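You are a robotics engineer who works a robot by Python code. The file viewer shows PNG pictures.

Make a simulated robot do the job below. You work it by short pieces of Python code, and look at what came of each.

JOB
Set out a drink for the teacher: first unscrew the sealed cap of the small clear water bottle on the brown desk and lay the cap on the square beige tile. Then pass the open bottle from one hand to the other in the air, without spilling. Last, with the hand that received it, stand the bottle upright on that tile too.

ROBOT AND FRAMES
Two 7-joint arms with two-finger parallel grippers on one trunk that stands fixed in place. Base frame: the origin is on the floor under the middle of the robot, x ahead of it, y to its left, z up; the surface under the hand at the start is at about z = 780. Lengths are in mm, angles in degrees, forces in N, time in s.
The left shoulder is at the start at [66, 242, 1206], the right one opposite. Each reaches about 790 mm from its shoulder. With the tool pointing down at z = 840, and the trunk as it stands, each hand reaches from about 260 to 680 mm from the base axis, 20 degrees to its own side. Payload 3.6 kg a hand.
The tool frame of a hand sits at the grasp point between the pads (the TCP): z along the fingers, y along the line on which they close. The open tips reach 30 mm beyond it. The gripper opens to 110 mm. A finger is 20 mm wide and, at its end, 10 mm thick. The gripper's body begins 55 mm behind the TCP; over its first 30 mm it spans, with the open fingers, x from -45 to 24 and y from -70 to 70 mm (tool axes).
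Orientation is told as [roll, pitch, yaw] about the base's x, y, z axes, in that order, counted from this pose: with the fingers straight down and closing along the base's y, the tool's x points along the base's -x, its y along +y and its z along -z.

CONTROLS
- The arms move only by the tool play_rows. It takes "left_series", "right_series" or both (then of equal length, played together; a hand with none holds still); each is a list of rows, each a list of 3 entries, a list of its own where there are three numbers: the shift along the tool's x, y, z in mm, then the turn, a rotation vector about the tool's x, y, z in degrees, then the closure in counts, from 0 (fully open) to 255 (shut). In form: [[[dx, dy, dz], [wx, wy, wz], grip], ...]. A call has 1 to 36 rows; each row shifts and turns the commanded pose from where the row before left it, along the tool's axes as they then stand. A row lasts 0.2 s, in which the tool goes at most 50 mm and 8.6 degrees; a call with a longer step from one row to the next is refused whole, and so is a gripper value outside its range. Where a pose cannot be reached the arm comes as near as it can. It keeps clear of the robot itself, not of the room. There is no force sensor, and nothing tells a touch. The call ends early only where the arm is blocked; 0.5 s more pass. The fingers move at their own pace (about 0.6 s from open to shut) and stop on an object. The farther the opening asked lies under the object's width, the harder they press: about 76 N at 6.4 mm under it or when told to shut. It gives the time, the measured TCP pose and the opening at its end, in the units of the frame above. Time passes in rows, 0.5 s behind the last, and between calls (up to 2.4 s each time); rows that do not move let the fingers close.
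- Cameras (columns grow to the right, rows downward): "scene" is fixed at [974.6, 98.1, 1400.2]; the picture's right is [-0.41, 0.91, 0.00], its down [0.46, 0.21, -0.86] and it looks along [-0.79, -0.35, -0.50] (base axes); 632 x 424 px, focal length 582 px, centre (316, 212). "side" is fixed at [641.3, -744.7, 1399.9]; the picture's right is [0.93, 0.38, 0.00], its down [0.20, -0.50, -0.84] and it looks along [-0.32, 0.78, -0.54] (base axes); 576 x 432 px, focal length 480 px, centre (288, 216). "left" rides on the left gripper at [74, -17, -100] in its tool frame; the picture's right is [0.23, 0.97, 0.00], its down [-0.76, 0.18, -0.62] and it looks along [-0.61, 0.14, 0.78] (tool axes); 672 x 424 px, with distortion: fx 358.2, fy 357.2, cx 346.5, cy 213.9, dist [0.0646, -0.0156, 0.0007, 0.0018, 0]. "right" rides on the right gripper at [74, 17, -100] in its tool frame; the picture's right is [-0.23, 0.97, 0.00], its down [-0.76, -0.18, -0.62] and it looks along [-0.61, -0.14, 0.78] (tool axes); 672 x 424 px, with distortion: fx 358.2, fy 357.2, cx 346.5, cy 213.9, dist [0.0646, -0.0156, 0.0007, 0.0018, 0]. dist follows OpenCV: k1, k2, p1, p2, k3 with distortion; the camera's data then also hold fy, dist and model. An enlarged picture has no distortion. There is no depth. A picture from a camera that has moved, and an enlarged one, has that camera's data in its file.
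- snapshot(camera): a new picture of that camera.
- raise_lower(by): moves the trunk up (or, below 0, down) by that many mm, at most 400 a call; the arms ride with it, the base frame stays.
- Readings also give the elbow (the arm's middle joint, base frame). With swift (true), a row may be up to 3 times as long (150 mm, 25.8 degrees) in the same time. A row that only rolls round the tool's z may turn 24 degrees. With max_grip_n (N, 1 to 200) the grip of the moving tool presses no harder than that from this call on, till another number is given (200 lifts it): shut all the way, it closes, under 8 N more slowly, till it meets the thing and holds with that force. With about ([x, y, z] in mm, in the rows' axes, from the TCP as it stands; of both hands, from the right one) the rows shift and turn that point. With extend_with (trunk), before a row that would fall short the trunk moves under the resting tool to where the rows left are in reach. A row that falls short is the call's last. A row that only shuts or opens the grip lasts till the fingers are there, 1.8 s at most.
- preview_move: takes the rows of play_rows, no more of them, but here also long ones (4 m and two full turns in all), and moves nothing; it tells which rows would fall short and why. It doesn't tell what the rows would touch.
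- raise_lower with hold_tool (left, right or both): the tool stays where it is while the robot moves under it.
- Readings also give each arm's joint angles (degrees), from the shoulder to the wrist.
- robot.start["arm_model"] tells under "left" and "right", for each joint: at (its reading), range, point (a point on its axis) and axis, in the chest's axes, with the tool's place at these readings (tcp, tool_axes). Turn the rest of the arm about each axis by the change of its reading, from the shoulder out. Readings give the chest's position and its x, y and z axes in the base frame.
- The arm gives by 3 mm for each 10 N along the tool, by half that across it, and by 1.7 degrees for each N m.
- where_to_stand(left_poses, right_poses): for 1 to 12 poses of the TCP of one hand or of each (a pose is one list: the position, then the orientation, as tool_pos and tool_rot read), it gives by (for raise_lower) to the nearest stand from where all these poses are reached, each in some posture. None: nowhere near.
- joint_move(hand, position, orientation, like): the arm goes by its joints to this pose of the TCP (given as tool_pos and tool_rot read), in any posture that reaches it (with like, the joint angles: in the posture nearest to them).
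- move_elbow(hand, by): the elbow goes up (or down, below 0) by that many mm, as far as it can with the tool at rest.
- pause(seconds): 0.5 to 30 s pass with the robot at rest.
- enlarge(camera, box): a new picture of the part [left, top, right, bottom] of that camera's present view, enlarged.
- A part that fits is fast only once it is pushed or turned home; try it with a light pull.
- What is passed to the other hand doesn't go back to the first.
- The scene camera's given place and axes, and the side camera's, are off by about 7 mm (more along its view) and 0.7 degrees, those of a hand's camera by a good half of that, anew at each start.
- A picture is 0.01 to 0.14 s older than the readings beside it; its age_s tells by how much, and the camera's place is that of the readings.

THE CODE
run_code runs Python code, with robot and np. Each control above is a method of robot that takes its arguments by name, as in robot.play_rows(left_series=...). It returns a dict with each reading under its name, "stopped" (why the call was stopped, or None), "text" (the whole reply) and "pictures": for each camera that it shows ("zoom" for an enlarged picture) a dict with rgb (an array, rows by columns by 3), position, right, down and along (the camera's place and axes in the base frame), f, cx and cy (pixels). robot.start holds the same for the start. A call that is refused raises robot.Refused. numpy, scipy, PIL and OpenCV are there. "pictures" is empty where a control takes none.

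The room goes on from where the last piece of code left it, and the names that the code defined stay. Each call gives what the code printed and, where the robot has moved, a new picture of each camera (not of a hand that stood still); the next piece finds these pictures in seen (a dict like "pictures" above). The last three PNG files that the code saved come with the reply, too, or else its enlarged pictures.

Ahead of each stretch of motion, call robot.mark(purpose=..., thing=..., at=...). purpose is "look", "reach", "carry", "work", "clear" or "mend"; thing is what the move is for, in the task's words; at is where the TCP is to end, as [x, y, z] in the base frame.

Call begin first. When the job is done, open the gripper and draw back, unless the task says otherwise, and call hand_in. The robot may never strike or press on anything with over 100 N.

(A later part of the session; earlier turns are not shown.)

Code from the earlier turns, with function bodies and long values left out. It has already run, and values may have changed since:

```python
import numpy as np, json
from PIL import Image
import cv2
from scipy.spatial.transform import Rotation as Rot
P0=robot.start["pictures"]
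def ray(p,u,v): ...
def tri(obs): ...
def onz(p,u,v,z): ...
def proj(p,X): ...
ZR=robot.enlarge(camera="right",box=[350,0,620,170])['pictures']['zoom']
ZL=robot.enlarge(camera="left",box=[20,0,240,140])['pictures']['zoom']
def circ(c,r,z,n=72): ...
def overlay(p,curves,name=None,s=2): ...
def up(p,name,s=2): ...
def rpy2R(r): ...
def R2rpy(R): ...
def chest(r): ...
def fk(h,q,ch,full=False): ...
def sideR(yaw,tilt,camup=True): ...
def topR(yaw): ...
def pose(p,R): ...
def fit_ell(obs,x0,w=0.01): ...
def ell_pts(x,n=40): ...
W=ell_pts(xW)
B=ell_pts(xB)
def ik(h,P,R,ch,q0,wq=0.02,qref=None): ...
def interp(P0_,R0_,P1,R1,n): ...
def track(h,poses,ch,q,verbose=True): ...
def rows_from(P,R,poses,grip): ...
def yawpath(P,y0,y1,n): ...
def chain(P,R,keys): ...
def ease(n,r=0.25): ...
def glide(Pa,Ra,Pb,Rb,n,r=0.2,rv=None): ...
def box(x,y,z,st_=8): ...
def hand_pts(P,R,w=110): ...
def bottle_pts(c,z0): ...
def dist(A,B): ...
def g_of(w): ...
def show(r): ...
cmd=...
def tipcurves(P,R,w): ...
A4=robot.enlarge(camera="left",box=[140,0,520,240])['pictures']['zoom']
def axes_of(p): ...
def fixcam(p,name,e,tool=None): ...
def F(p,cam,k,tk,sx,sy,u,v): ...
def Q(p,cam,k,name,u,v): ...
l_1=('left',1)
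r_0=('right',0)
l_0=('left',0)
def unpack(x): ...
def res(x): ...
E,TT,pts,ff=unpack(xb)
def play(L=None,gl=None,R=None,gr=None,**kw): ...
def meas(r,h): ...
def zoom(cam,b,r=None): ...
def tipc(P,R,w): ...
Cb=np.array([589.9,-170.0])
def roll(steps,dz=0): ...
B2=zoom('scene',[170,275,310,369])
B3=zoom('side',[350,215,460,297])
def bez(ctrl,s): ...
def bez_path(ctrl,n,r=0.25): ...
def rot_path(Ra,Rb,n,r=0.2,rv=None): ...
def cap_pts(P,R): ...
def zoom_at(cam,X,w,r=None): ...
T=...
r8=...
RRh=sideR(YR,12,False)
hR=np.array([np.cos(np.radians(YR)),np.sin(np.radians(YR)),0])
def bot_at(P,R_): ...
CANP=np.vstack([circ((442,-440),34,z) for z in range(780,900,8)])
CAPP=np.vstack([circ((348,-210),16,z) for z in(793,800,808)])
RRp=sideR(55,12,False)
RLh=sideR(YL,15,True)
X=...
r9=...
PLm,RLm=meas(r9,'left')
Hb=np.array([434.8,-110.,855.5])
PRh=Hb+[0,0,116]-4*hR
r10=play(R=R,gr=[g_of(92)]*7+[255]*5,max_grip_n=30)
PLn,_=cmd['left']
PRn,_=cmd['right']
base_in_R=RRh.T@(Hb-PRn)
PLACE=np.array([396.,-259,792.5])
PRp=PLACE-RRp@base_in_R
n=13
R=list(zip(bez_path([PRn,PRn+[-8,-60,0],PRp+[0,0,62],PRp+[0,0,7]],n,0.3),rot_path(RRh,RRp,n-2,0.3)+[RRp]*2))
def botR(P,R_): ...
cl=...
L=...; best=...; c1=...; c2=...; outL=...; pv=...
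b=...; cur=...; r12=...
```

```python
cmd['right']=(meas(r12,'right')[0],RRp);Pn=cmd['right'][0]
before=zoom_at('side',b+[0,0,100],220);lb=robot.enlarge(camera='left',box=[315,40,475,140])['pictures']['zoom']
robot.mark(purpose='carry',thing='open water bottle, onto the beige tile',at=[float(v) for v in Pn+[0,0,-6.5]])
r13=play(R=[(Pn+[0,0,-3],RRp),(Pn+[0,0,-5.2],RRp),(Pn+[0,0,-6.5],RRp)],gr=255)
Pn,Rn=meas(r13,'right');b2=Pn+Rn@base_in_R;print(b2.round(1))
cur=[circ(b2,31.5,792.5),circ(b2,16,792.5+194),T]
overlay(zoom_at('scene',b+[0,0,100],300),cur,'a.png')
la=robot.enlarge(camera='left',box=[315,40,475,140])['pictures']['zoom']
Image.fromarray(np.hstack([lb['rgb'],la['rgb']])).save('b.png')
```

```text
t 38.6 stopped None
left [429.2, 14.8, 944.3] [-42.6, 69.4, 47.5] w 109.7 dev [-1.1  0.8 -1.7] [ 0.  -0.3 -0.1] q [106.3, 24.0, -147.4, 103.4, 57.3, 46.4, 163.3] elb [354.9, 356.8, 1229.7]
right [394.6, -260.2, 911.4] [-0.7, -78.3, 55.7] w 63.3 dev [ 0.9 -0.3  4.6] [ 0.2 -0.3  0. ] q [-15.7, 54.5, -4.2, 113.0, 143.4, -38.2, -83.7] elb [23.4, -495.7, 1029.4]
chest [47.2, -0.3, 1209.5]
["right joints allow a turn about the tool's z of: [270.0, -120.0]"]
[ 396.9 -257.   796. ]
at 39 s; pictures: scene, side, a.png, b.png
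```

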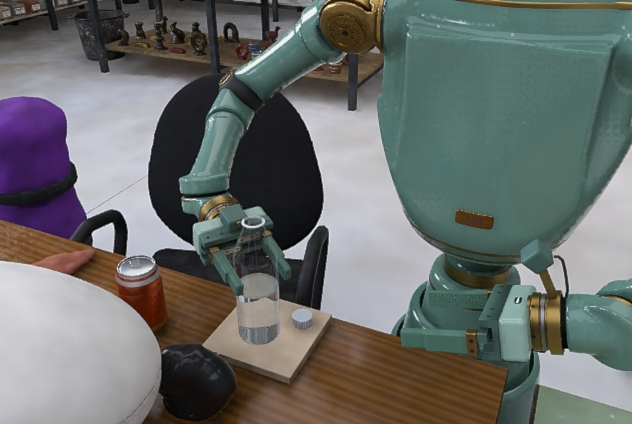

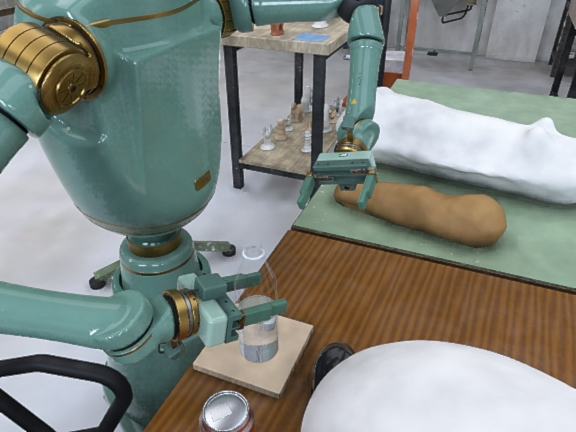

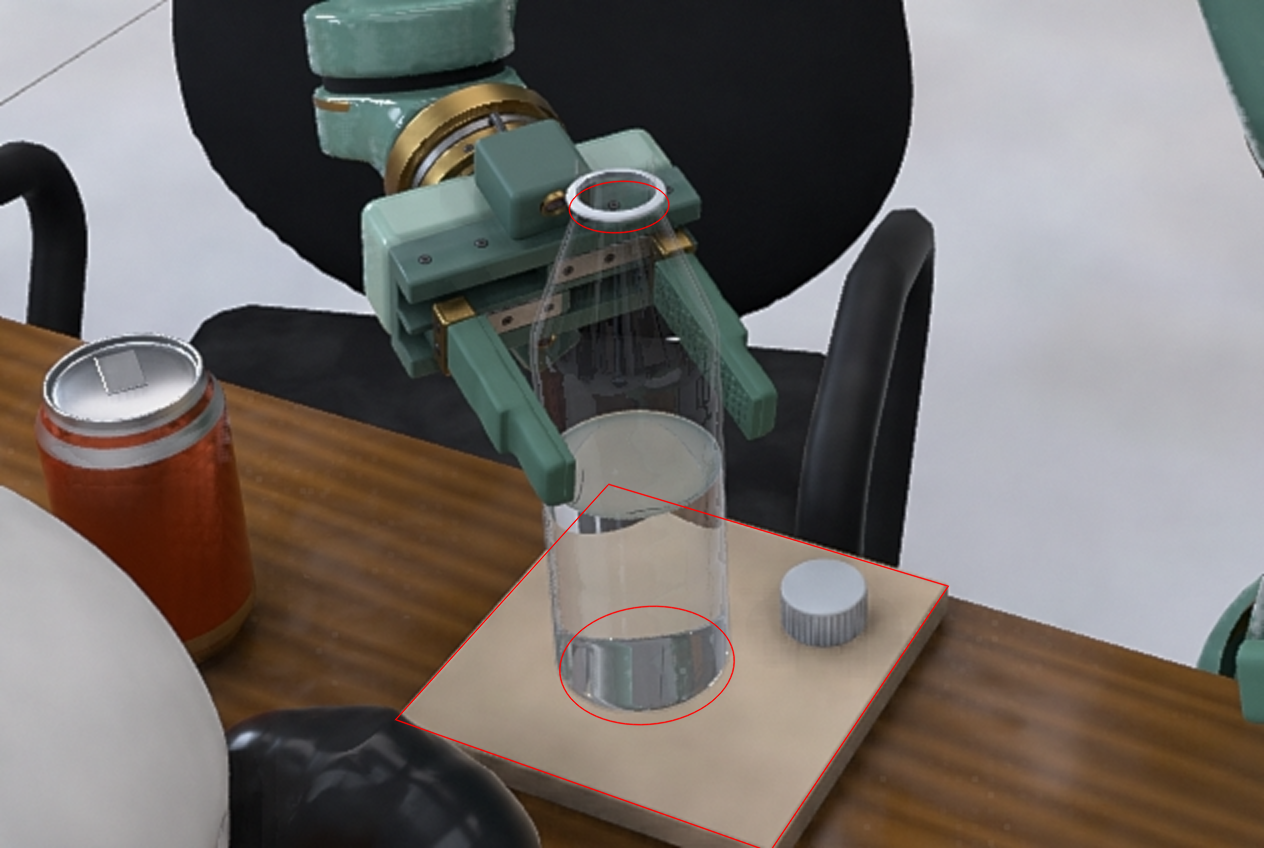

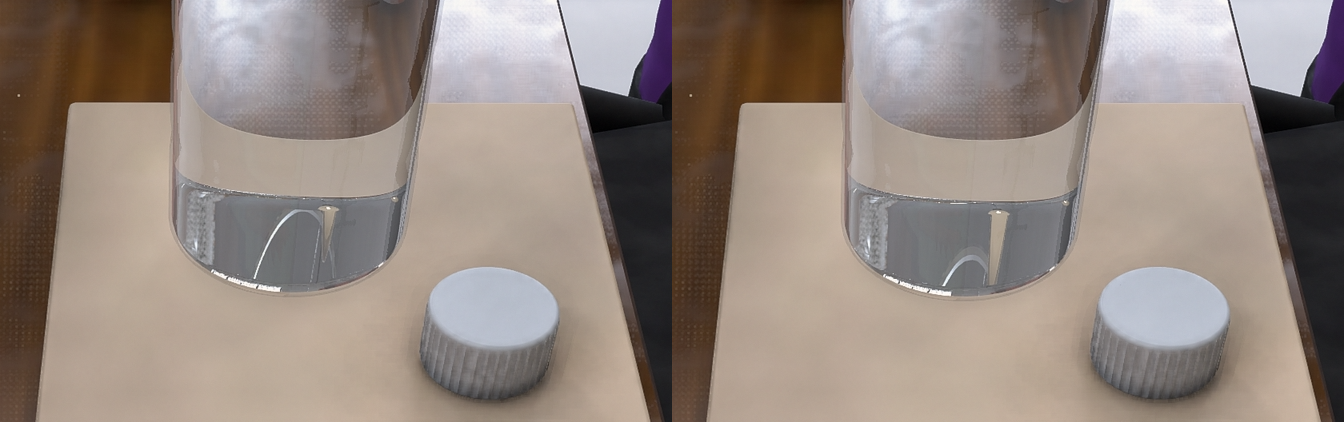

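```python
K1=zoom('left',[310,70,490,183],r13)
Tb=lambda th:T-[0,0,th]
overlay(K1,[T,Tb(12),circ(b2,31.5,792.5),circ((348,-210),15.8,792.5)],'a.png')
K2=zoom_at('side',[430,-320,800],96);overlay(K2,[T,Tb(12),circ(b2,31.5,792.5)],'b.png')
K3=zoom_at('scene',b2+[0,0,194],106);K4=zoom_at('side',b2+[0,0,194],96)
Image.fromarray(np.hstack([K3['rgb'],K4['rgb'][:424]])).save('c.png')
print(r13['text'])
```

```text
t: 38.6
left_tool_pos: [429.2, 14.8, 944.3]
left_tool_rot: [-42.6, 69.4, 47.5]
left_width: 109.7
left_joint angles: [106.3, 24.0, -147.4, 103.4, 57.3, 46.4, 163.3]
left_elbow: [354.9, 356.8, 1229.7]
right_tool_pos: [394.6, -260.2, 911.4]
right_tool_rot: [-0.7, -78.3, 55.7]
right_width: 63.3
right_joint angles: [-15.7, 54.5, -4.2, 113.0, 143.4, -38.2, -83.7]
right_elbow: [23.4, -495.7, 1029.4]
right joints allow a turn about the tool's z of: [270.0, -120.0]
trunk travel left (down, up): [-322.0, 441.0]
chest position: [47.2, -0.3, 1209.5]
chest axes: [[0.9918, 0.0, -0.1275], [0.0, 1.0, -0.0002], [0.1275, 0.0002, 0.9918]]
at 39 s; pictures: a.png, b.png, c.png
```

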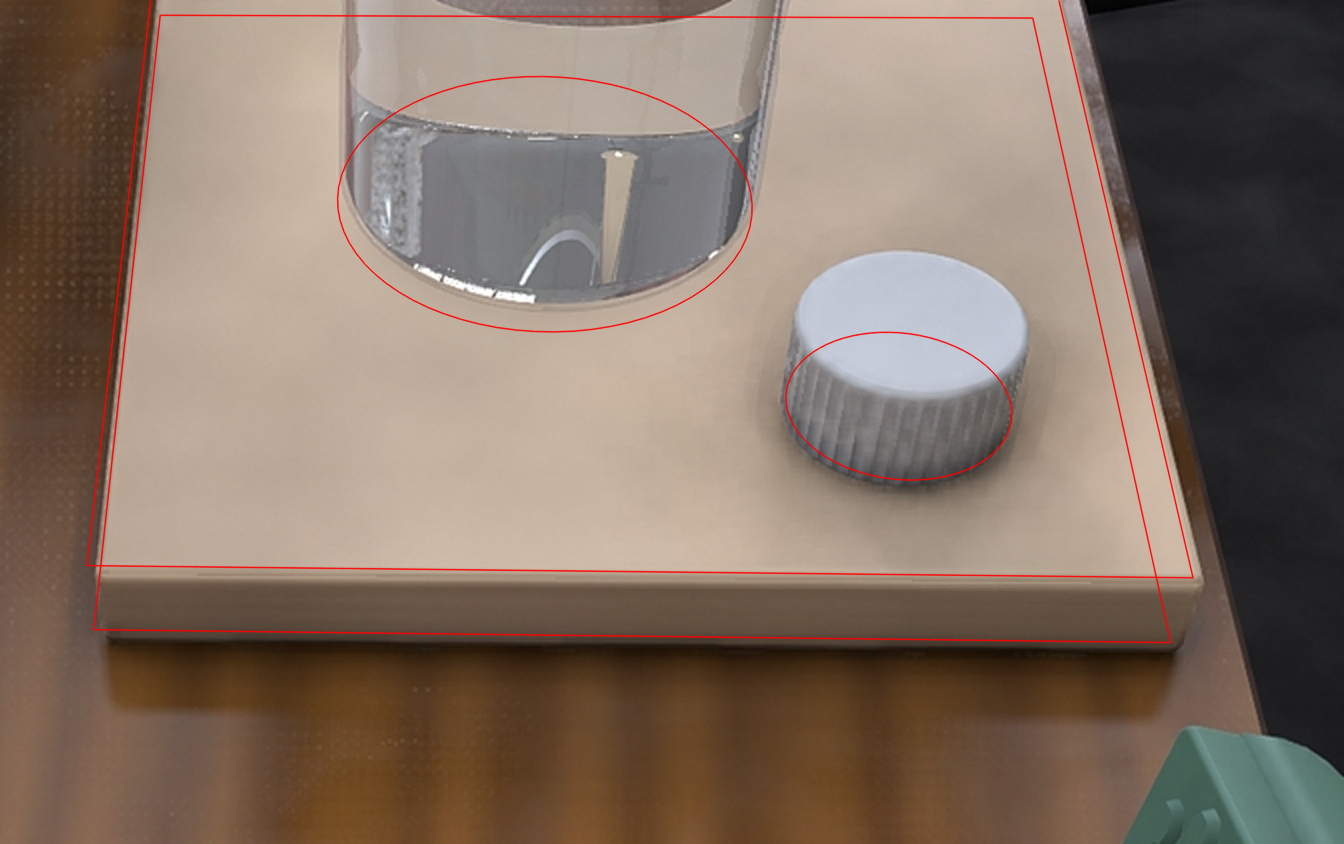

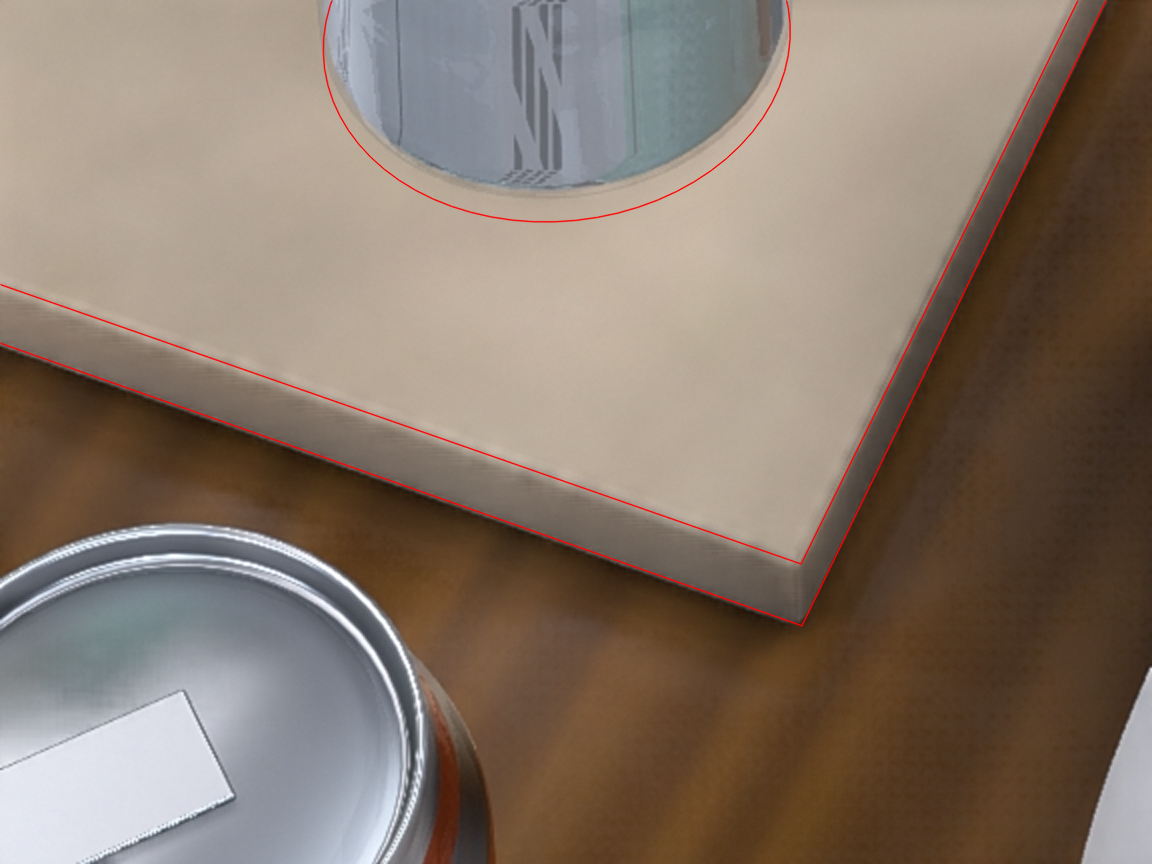

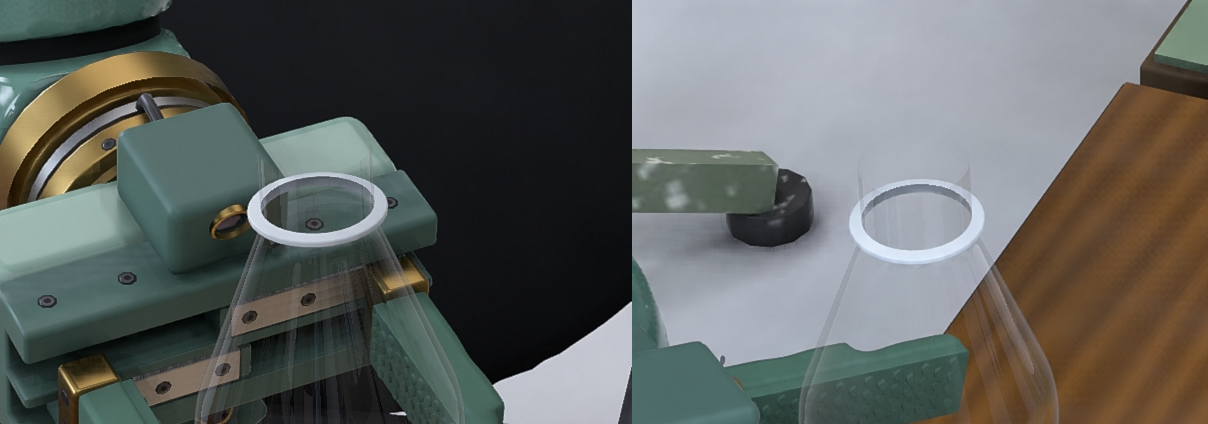

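```python
print('ring now',tri([(K3,318,209.5),(K4,285,221.5)]))
ps=fixcam(r8['pictures']['scene'],'scene',E['scene']);pd=fixcam(r8['pictures']['side'],'side',E['side'])
def crop(p,u,v,w=50,s=12):
    q=dict(p);l,t=u-w//2,v-w//2
    q['rgb']=cv2.resize(np.ascontiguousarray(p['rgb'][t:t+w,l:l+w]),None,fx=s,fy=s,interpolation=cv2.INTER_CUBIC)
    q['f']=p['f']*s;q['cx']=(p['cx']-l)*s;q['cy']=(p['cy']-t)*s;return q
c1=crop(ps,235,338);c2=crop(pd,403,257)
Image.fromarray(np.hstack([overlay(c1,[circ(Cb,16.3,975)],s=1),overlay(c2,[circ(Cb,16.3,975)],s=1)])).save('a.png')
X,_=tri([(K3,318,209.5),(K4,285,221.5)])
Image.fromarray(np.hstack([overlay(K3,[circ(X,16.3,X[2])],s=1),overlay(K4,[circ(X,16.3,X[2])],s=1)[:424]])).save('b.png')
```

```text
ring now (array([ 395.4, -258.4,  989.8]), [0.1, 0.1])
Traceback (most recent call last):
  File "code31", line 3, in <module>
    ps=fixcam(r8['pictures']['scene'],'scene',E['scene']);pd=fixcam(r8['pictures']['side'],'side',E['side'])
              ~~~~~~~~~~~~~~^^^^^^^^^
KeyError: 'scene'
at 39 s; pictures: none, as the robot has not moved
```

```python
X,_=tri([(K3,318,209.5),(K4,285,221.5)])
Image.fromarray(np.hstack([overlay(K3,[circ(X,16.4,X[2])],s=1),overlay(K4,[circ(X,16.4,X[2])],s=1)[:424]])).save('b.png')
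Image.fromarray(np.hstack([overlay(B2,[circ((589.4,-169.6),16.4,975)],s=1),overlay(B3,[circ((589.4,-169.6),16.4,975)],s=1)[:424]])).save('a.png')
```

```text
at 39 s; pictures: b.png, a.png
```

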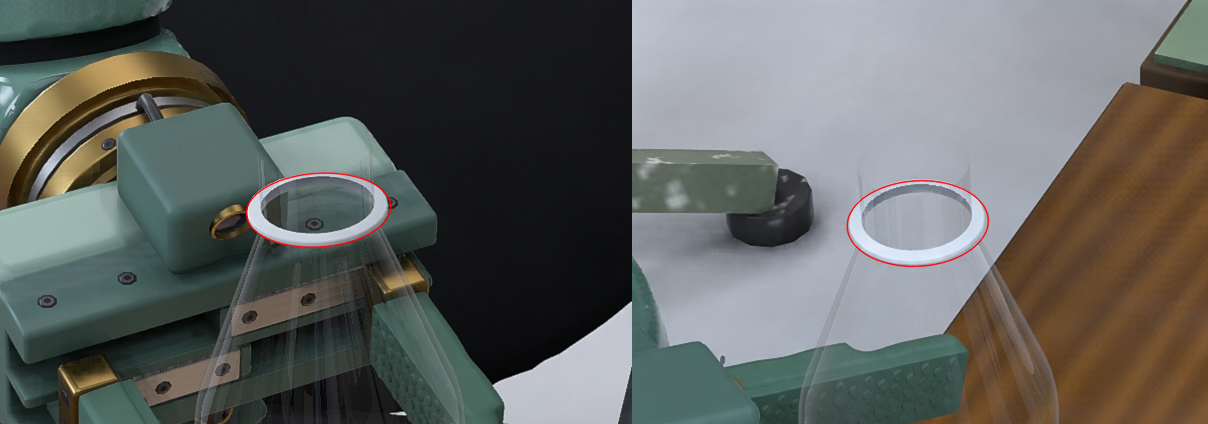

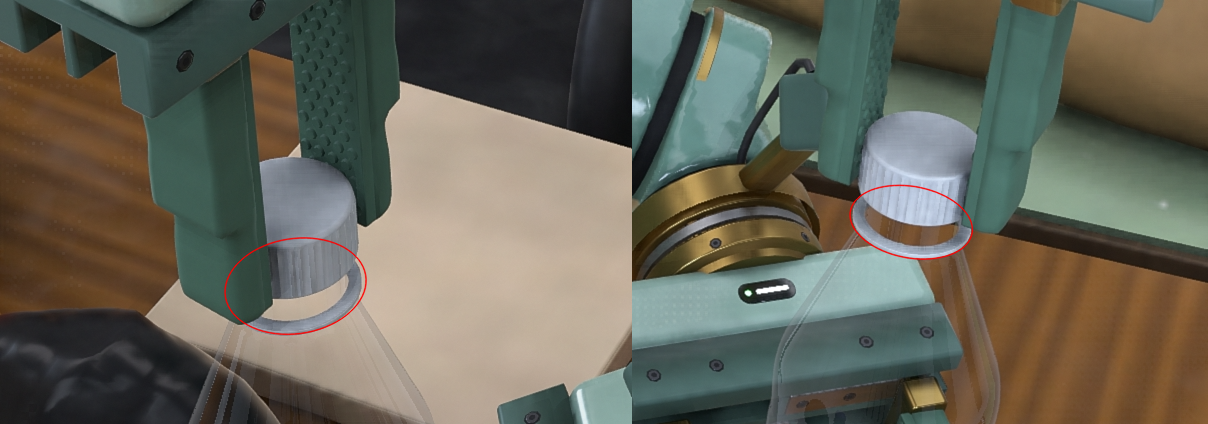

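```python
A4c=fixcam(A4,'left',E['left'],TT[l_1]);ZLc=fixcam(ZL,'left',E['left'],TT[l_0]);ZRc=fixcam(ZR,'right',E['right'],TT[r_0])
c0=(589.6,-169.7)
overlay(A4c,[circ(c0,31.5,780.5),circ(c0,31,867.8)],'a.png')
Image.fromarray(np.hstack([overlay(ZLc,[circ(c0,31.5,780.5)],s=1),overlay(ZRc,[circ(c0,31.5,780.5)],s=1)])).save('b.png')
for k,rr_ in(('r12',r12),('r13',r13)):
    p_,R__=fk('right',rr_['right_joint angles'],chest(rr_));print(k,p_.round(1),rr_['right_tool_pos'])
```

```text
r12 [ 394.3 -260.5  915.5] [393.7, -259.9, 913.3]
r13 [ 395.2 -260.6  912.2] [394.6, -260.2, 911.4]
at 39 s; pictures: a.png, b.png
```

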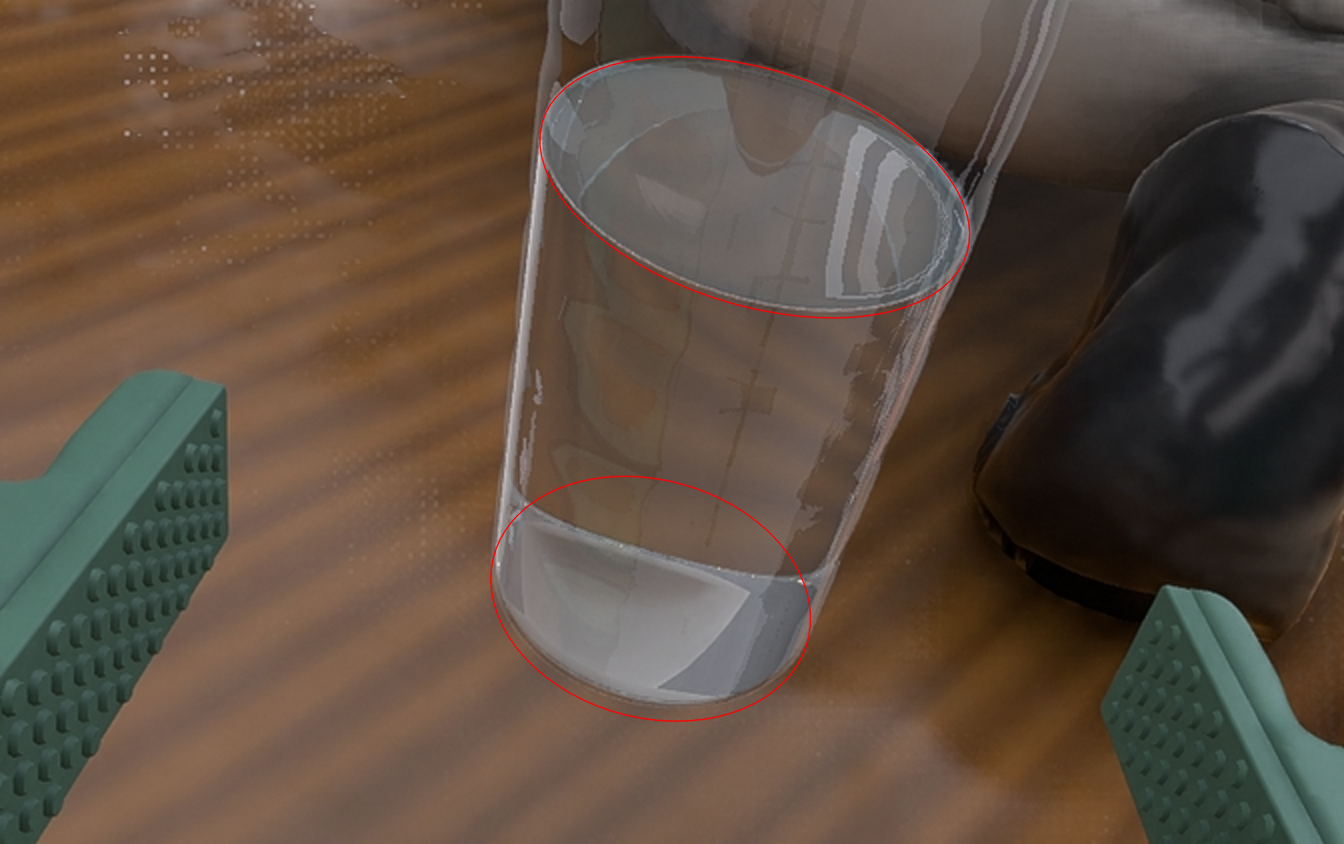

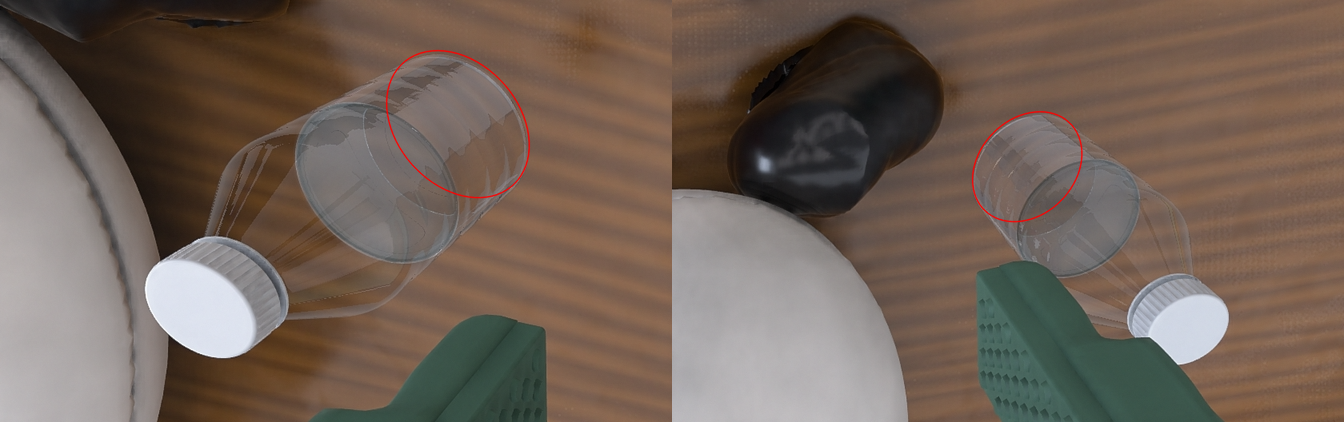

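```python
cmd['right']=(meas(r13,'right')[0],RRp);Pn=cmd['right'][0]
robot.mark(purpose='carry',thing='open water bottle, onto the beige tile',at=[float(v) for v in Pn+[0,0,-2.5]])
r14=play(R=[(Pn+[0,0,-1.5],RRp),(Pn+[0,0,-2.5],RRp)],gr=255)
K5=zoom_at('scene',b2+[0,0,194],106);K6=zoom_at('side',b2+[0,0,194],96)
Image.fromarray(np.hstack([overlay(K5,[circ(X,16.4,X[2])],s=1),overlay(K6,[circ(X,16.4,X[2])],s=1)[:424]])).save('b.png')
lc=robot.enlarge(camera='left',box=[315,40,475,140])['pictures']['zoom']
Image.fromarray(np.hstack([la['rgb'],lc['rgb']])).save('a.png')
```

```text
t 39.0 stopped None
left [428.4, 14.8, 944.9] [-42.7, 69.4, 47.6] w 109.7 dev [-1.9  0.8 -1.1] [-0.  -0.3  0.1] q [106.3, 24.0, -147.4, 103.4, 57.3, 46.4, 163.3] elb [354.9, 356.8, 1229.7]
right [394.9, -260.2, 911.2] [-1.0, -78.4, 56.0] w 63.3 dev [0.3 0.  2.3] [ 0.2 -0.4  0. ] q [-15.5, 54.2, -4.2, 112.7, 143.5, -38.5, -83.8] elb [16.4, -494.7, 1026.1]
chest [46.8, 0.1, 1209.6]
["right joints allow a turn about the tool's z of: [270.0, -120.0]"]
at 39 s; pictures: scene, side, b.png, a.png
```

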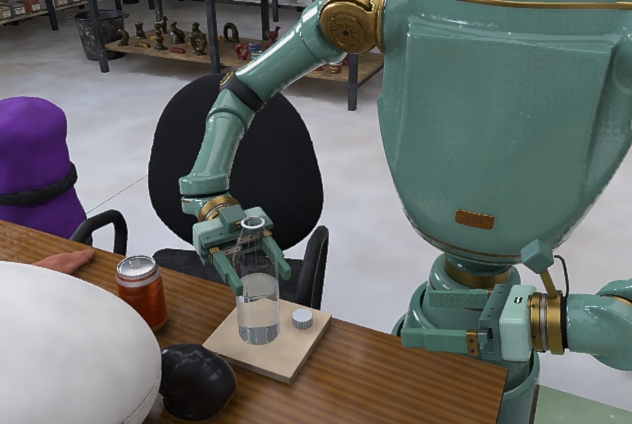

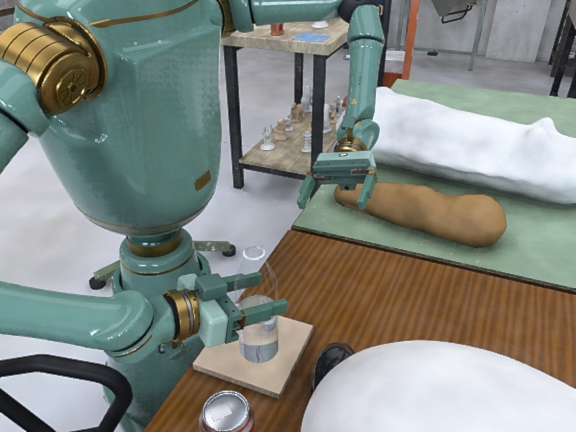

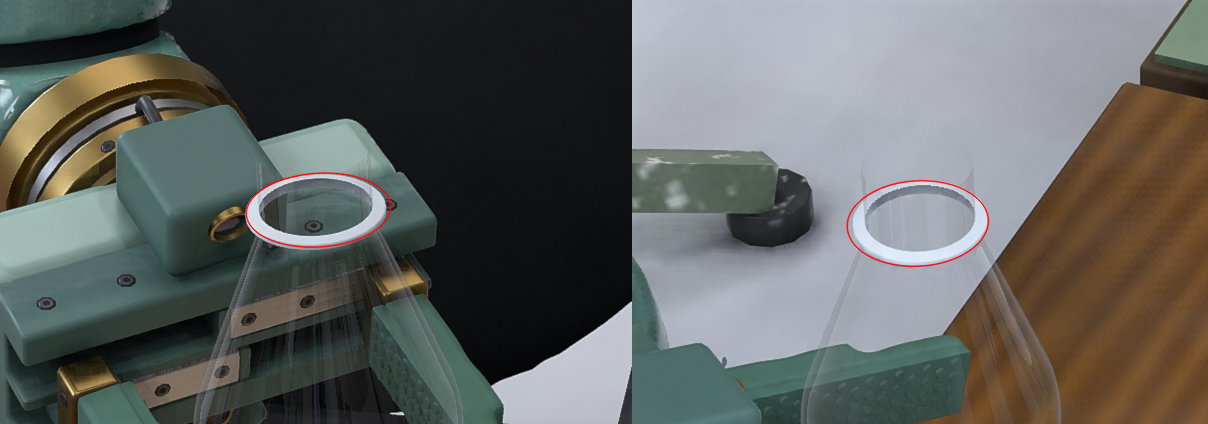

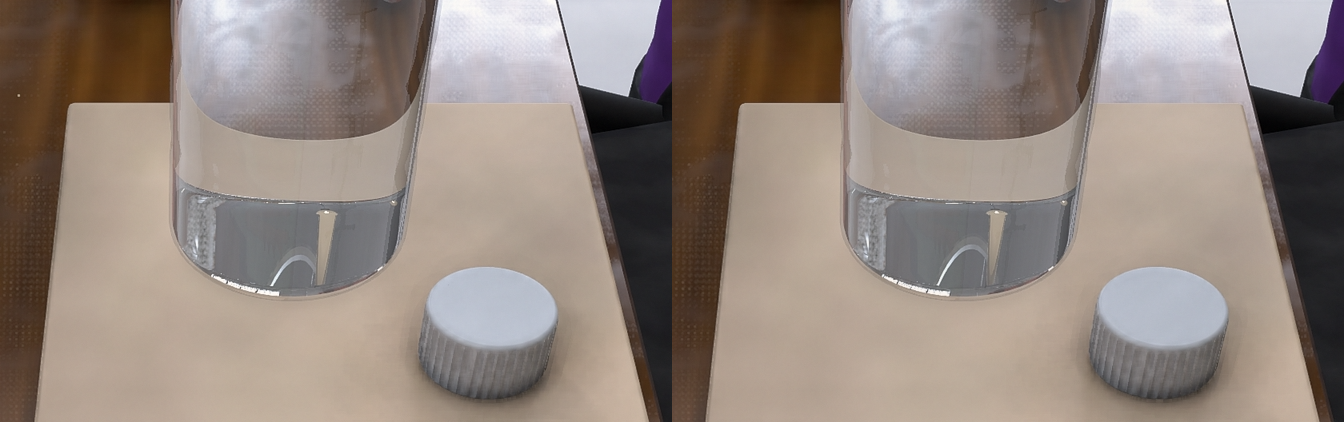

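```python
cmd['right']=(meas(r14,'right')[0],RRp);Pn=cmd['right'][0]
P1_=Pn+[0,0,4];outR=P1_-105*RRp[:,2]+[0,0,20]
R=[(Pn+[0,0,2],RRp),(P1_,RRp),(P1_,RRp)]+list(zip(bez_path([P1_,P1_-65*RRp[:,2],outR],7,0.3),[RRp]*7))
BPf=bottle_pts((396,-258),794)
print([dist(hand_pts(*a,110),BPf) for a in R],min(dist(hand_pts(*a,110),CANP) for a in R),min(dist(hand_pts(*a,110),B) for a in R))
robot.mark(purpose='clear',thing='water bottle on the tile',at=[float(v) for v in outR])
r15=play(R=R,gr=[g_of(75),g_of(100)]+[0]*8)
if r15:
    cur=[circ((396,-258),31.5,795),circ((396,-258),16.4,989.8),T]
    overlay(zoom_at('scene',[396,-258,890],300),cur,'a.png');overlay(zoom_at('side',[396,-258,890],220),cur,'b.png')
    ims=[np.hstack([P0[c]['rgb'][:424],robot.snapshot(camera=c)['pictures'][c]['rgb'][:424]]) for c in('scene','side')]
    ims[1]=np.pad(ims[1],((0,0),(0,ims[0].shape[1]-ims[1].shape[1]),(0,0)))
    Image.fromarray(np.vstack(ims)).save('c.png')
```

```text
[21.8, 22.2, 22.2, 22.8, 22.8, 24.5, 33.4, 47.8, 59.5, 63.5] 41.1 61.5
t 41.5 stopped None
left [429.5, 14.2, 945.0] [-42.6, 69.3, 47.5] w 109.7 dev [-0.8  0.2 -1. ] [ 0.1 -0.3 -0.1] q [106.8, 24.1, -147.4, 103.9, 57.5, 46.2, 163.3] elb [357.7, 355.6, 1226.5]
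right [334.7, -344.5, 950.9] [0.0, -78.2, 54.9] w 109.9 dev [-1.3 -0.2 -6.1] [ 0.2 -0.1 -0.1] q [-36.7, 46.9, 28.3, 115.4, 150.1, -62.2, -72.9] elb [-56.7, -476.1, 1041.6]
chest [46.7, -0.5, 1207.1]
["right joints allow a turn about the tool's z of: [260.0, -170.0]"]
at 41 s; pictures: scene, right, side, a.png, b.png, c.png
```

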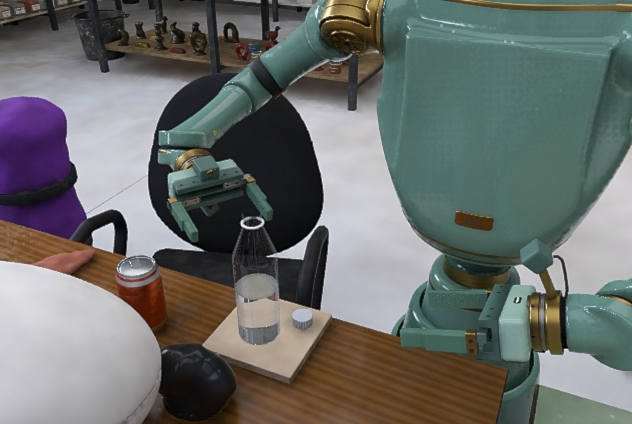

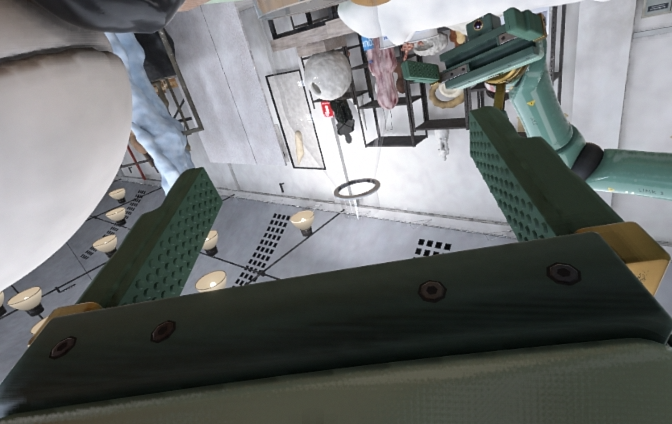

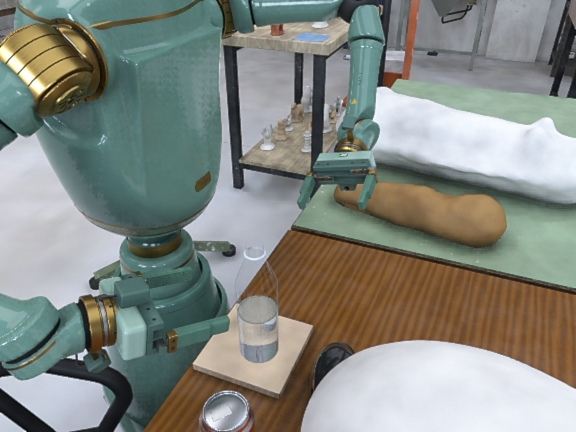

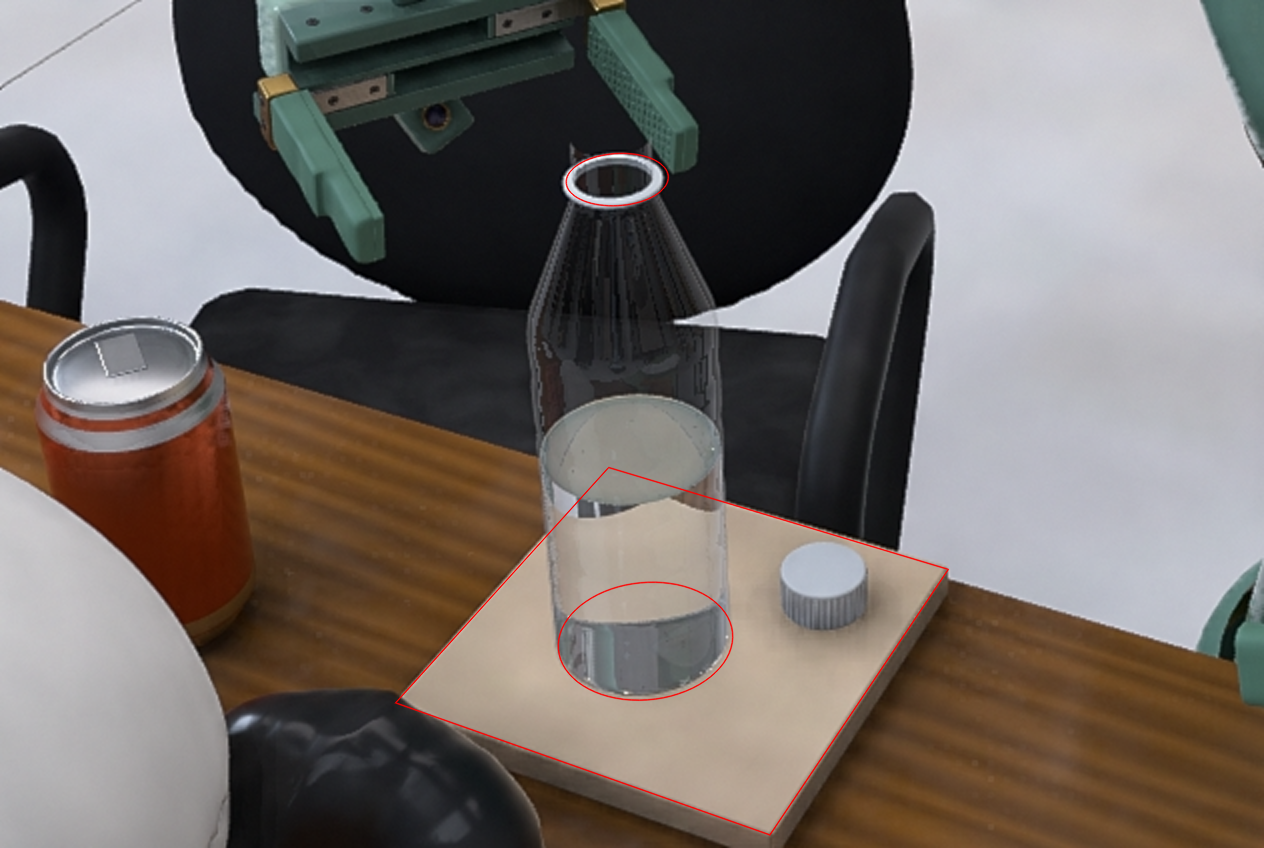

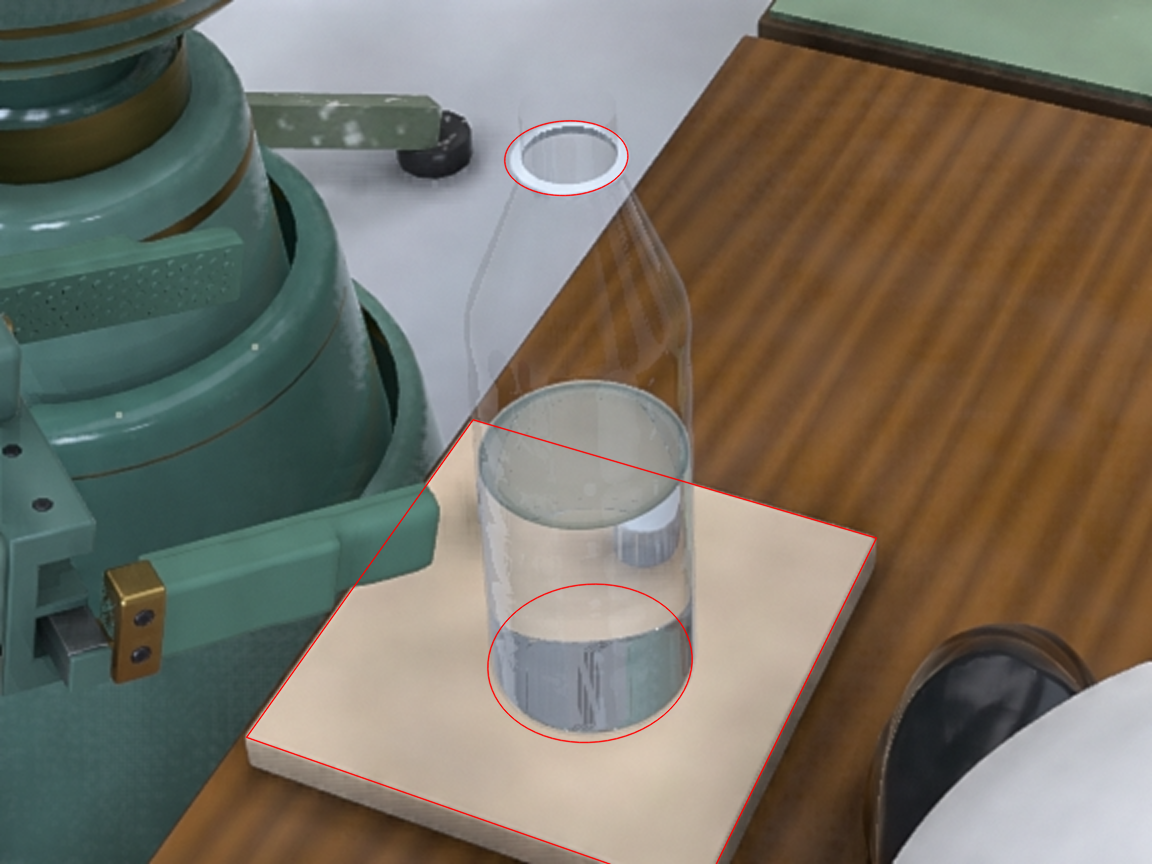

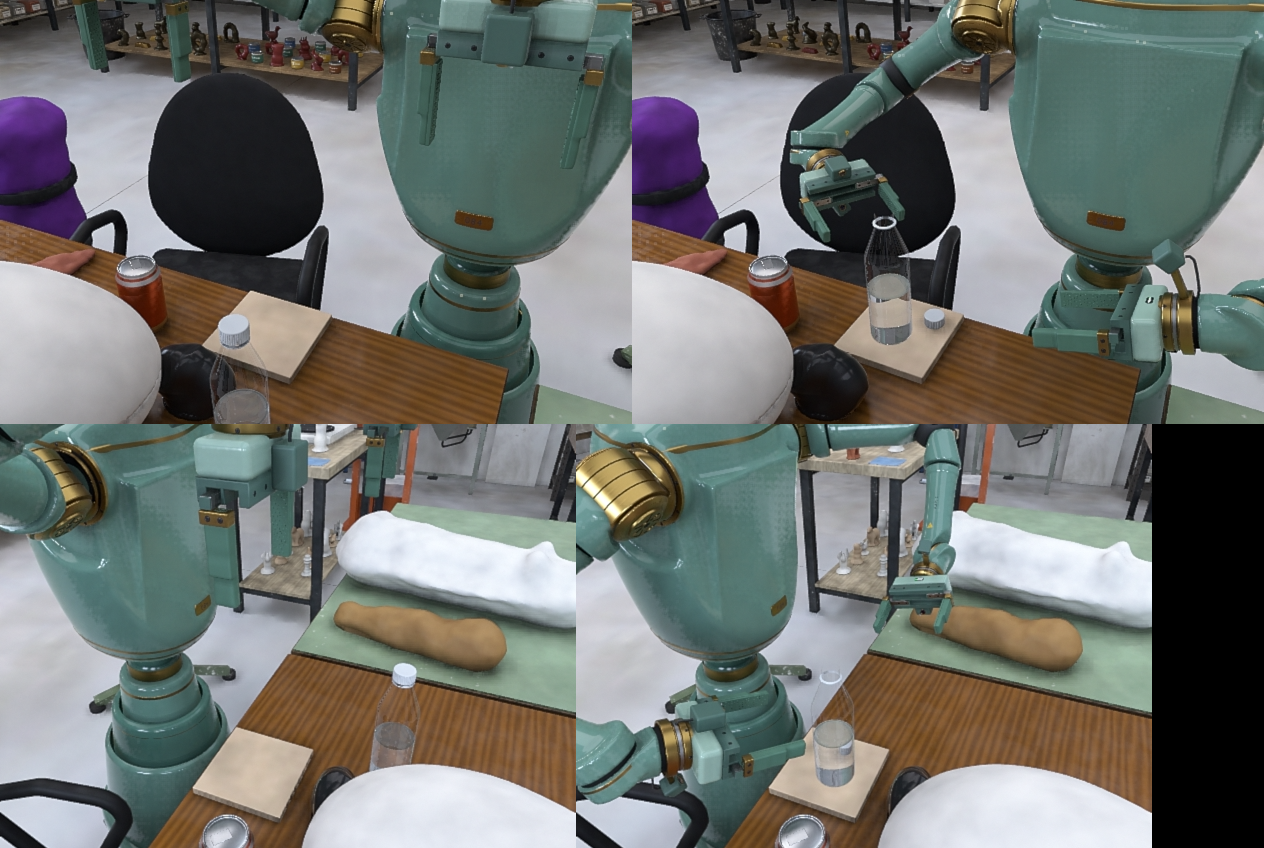

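Request:
hand_in()

```text
Handed in.
```

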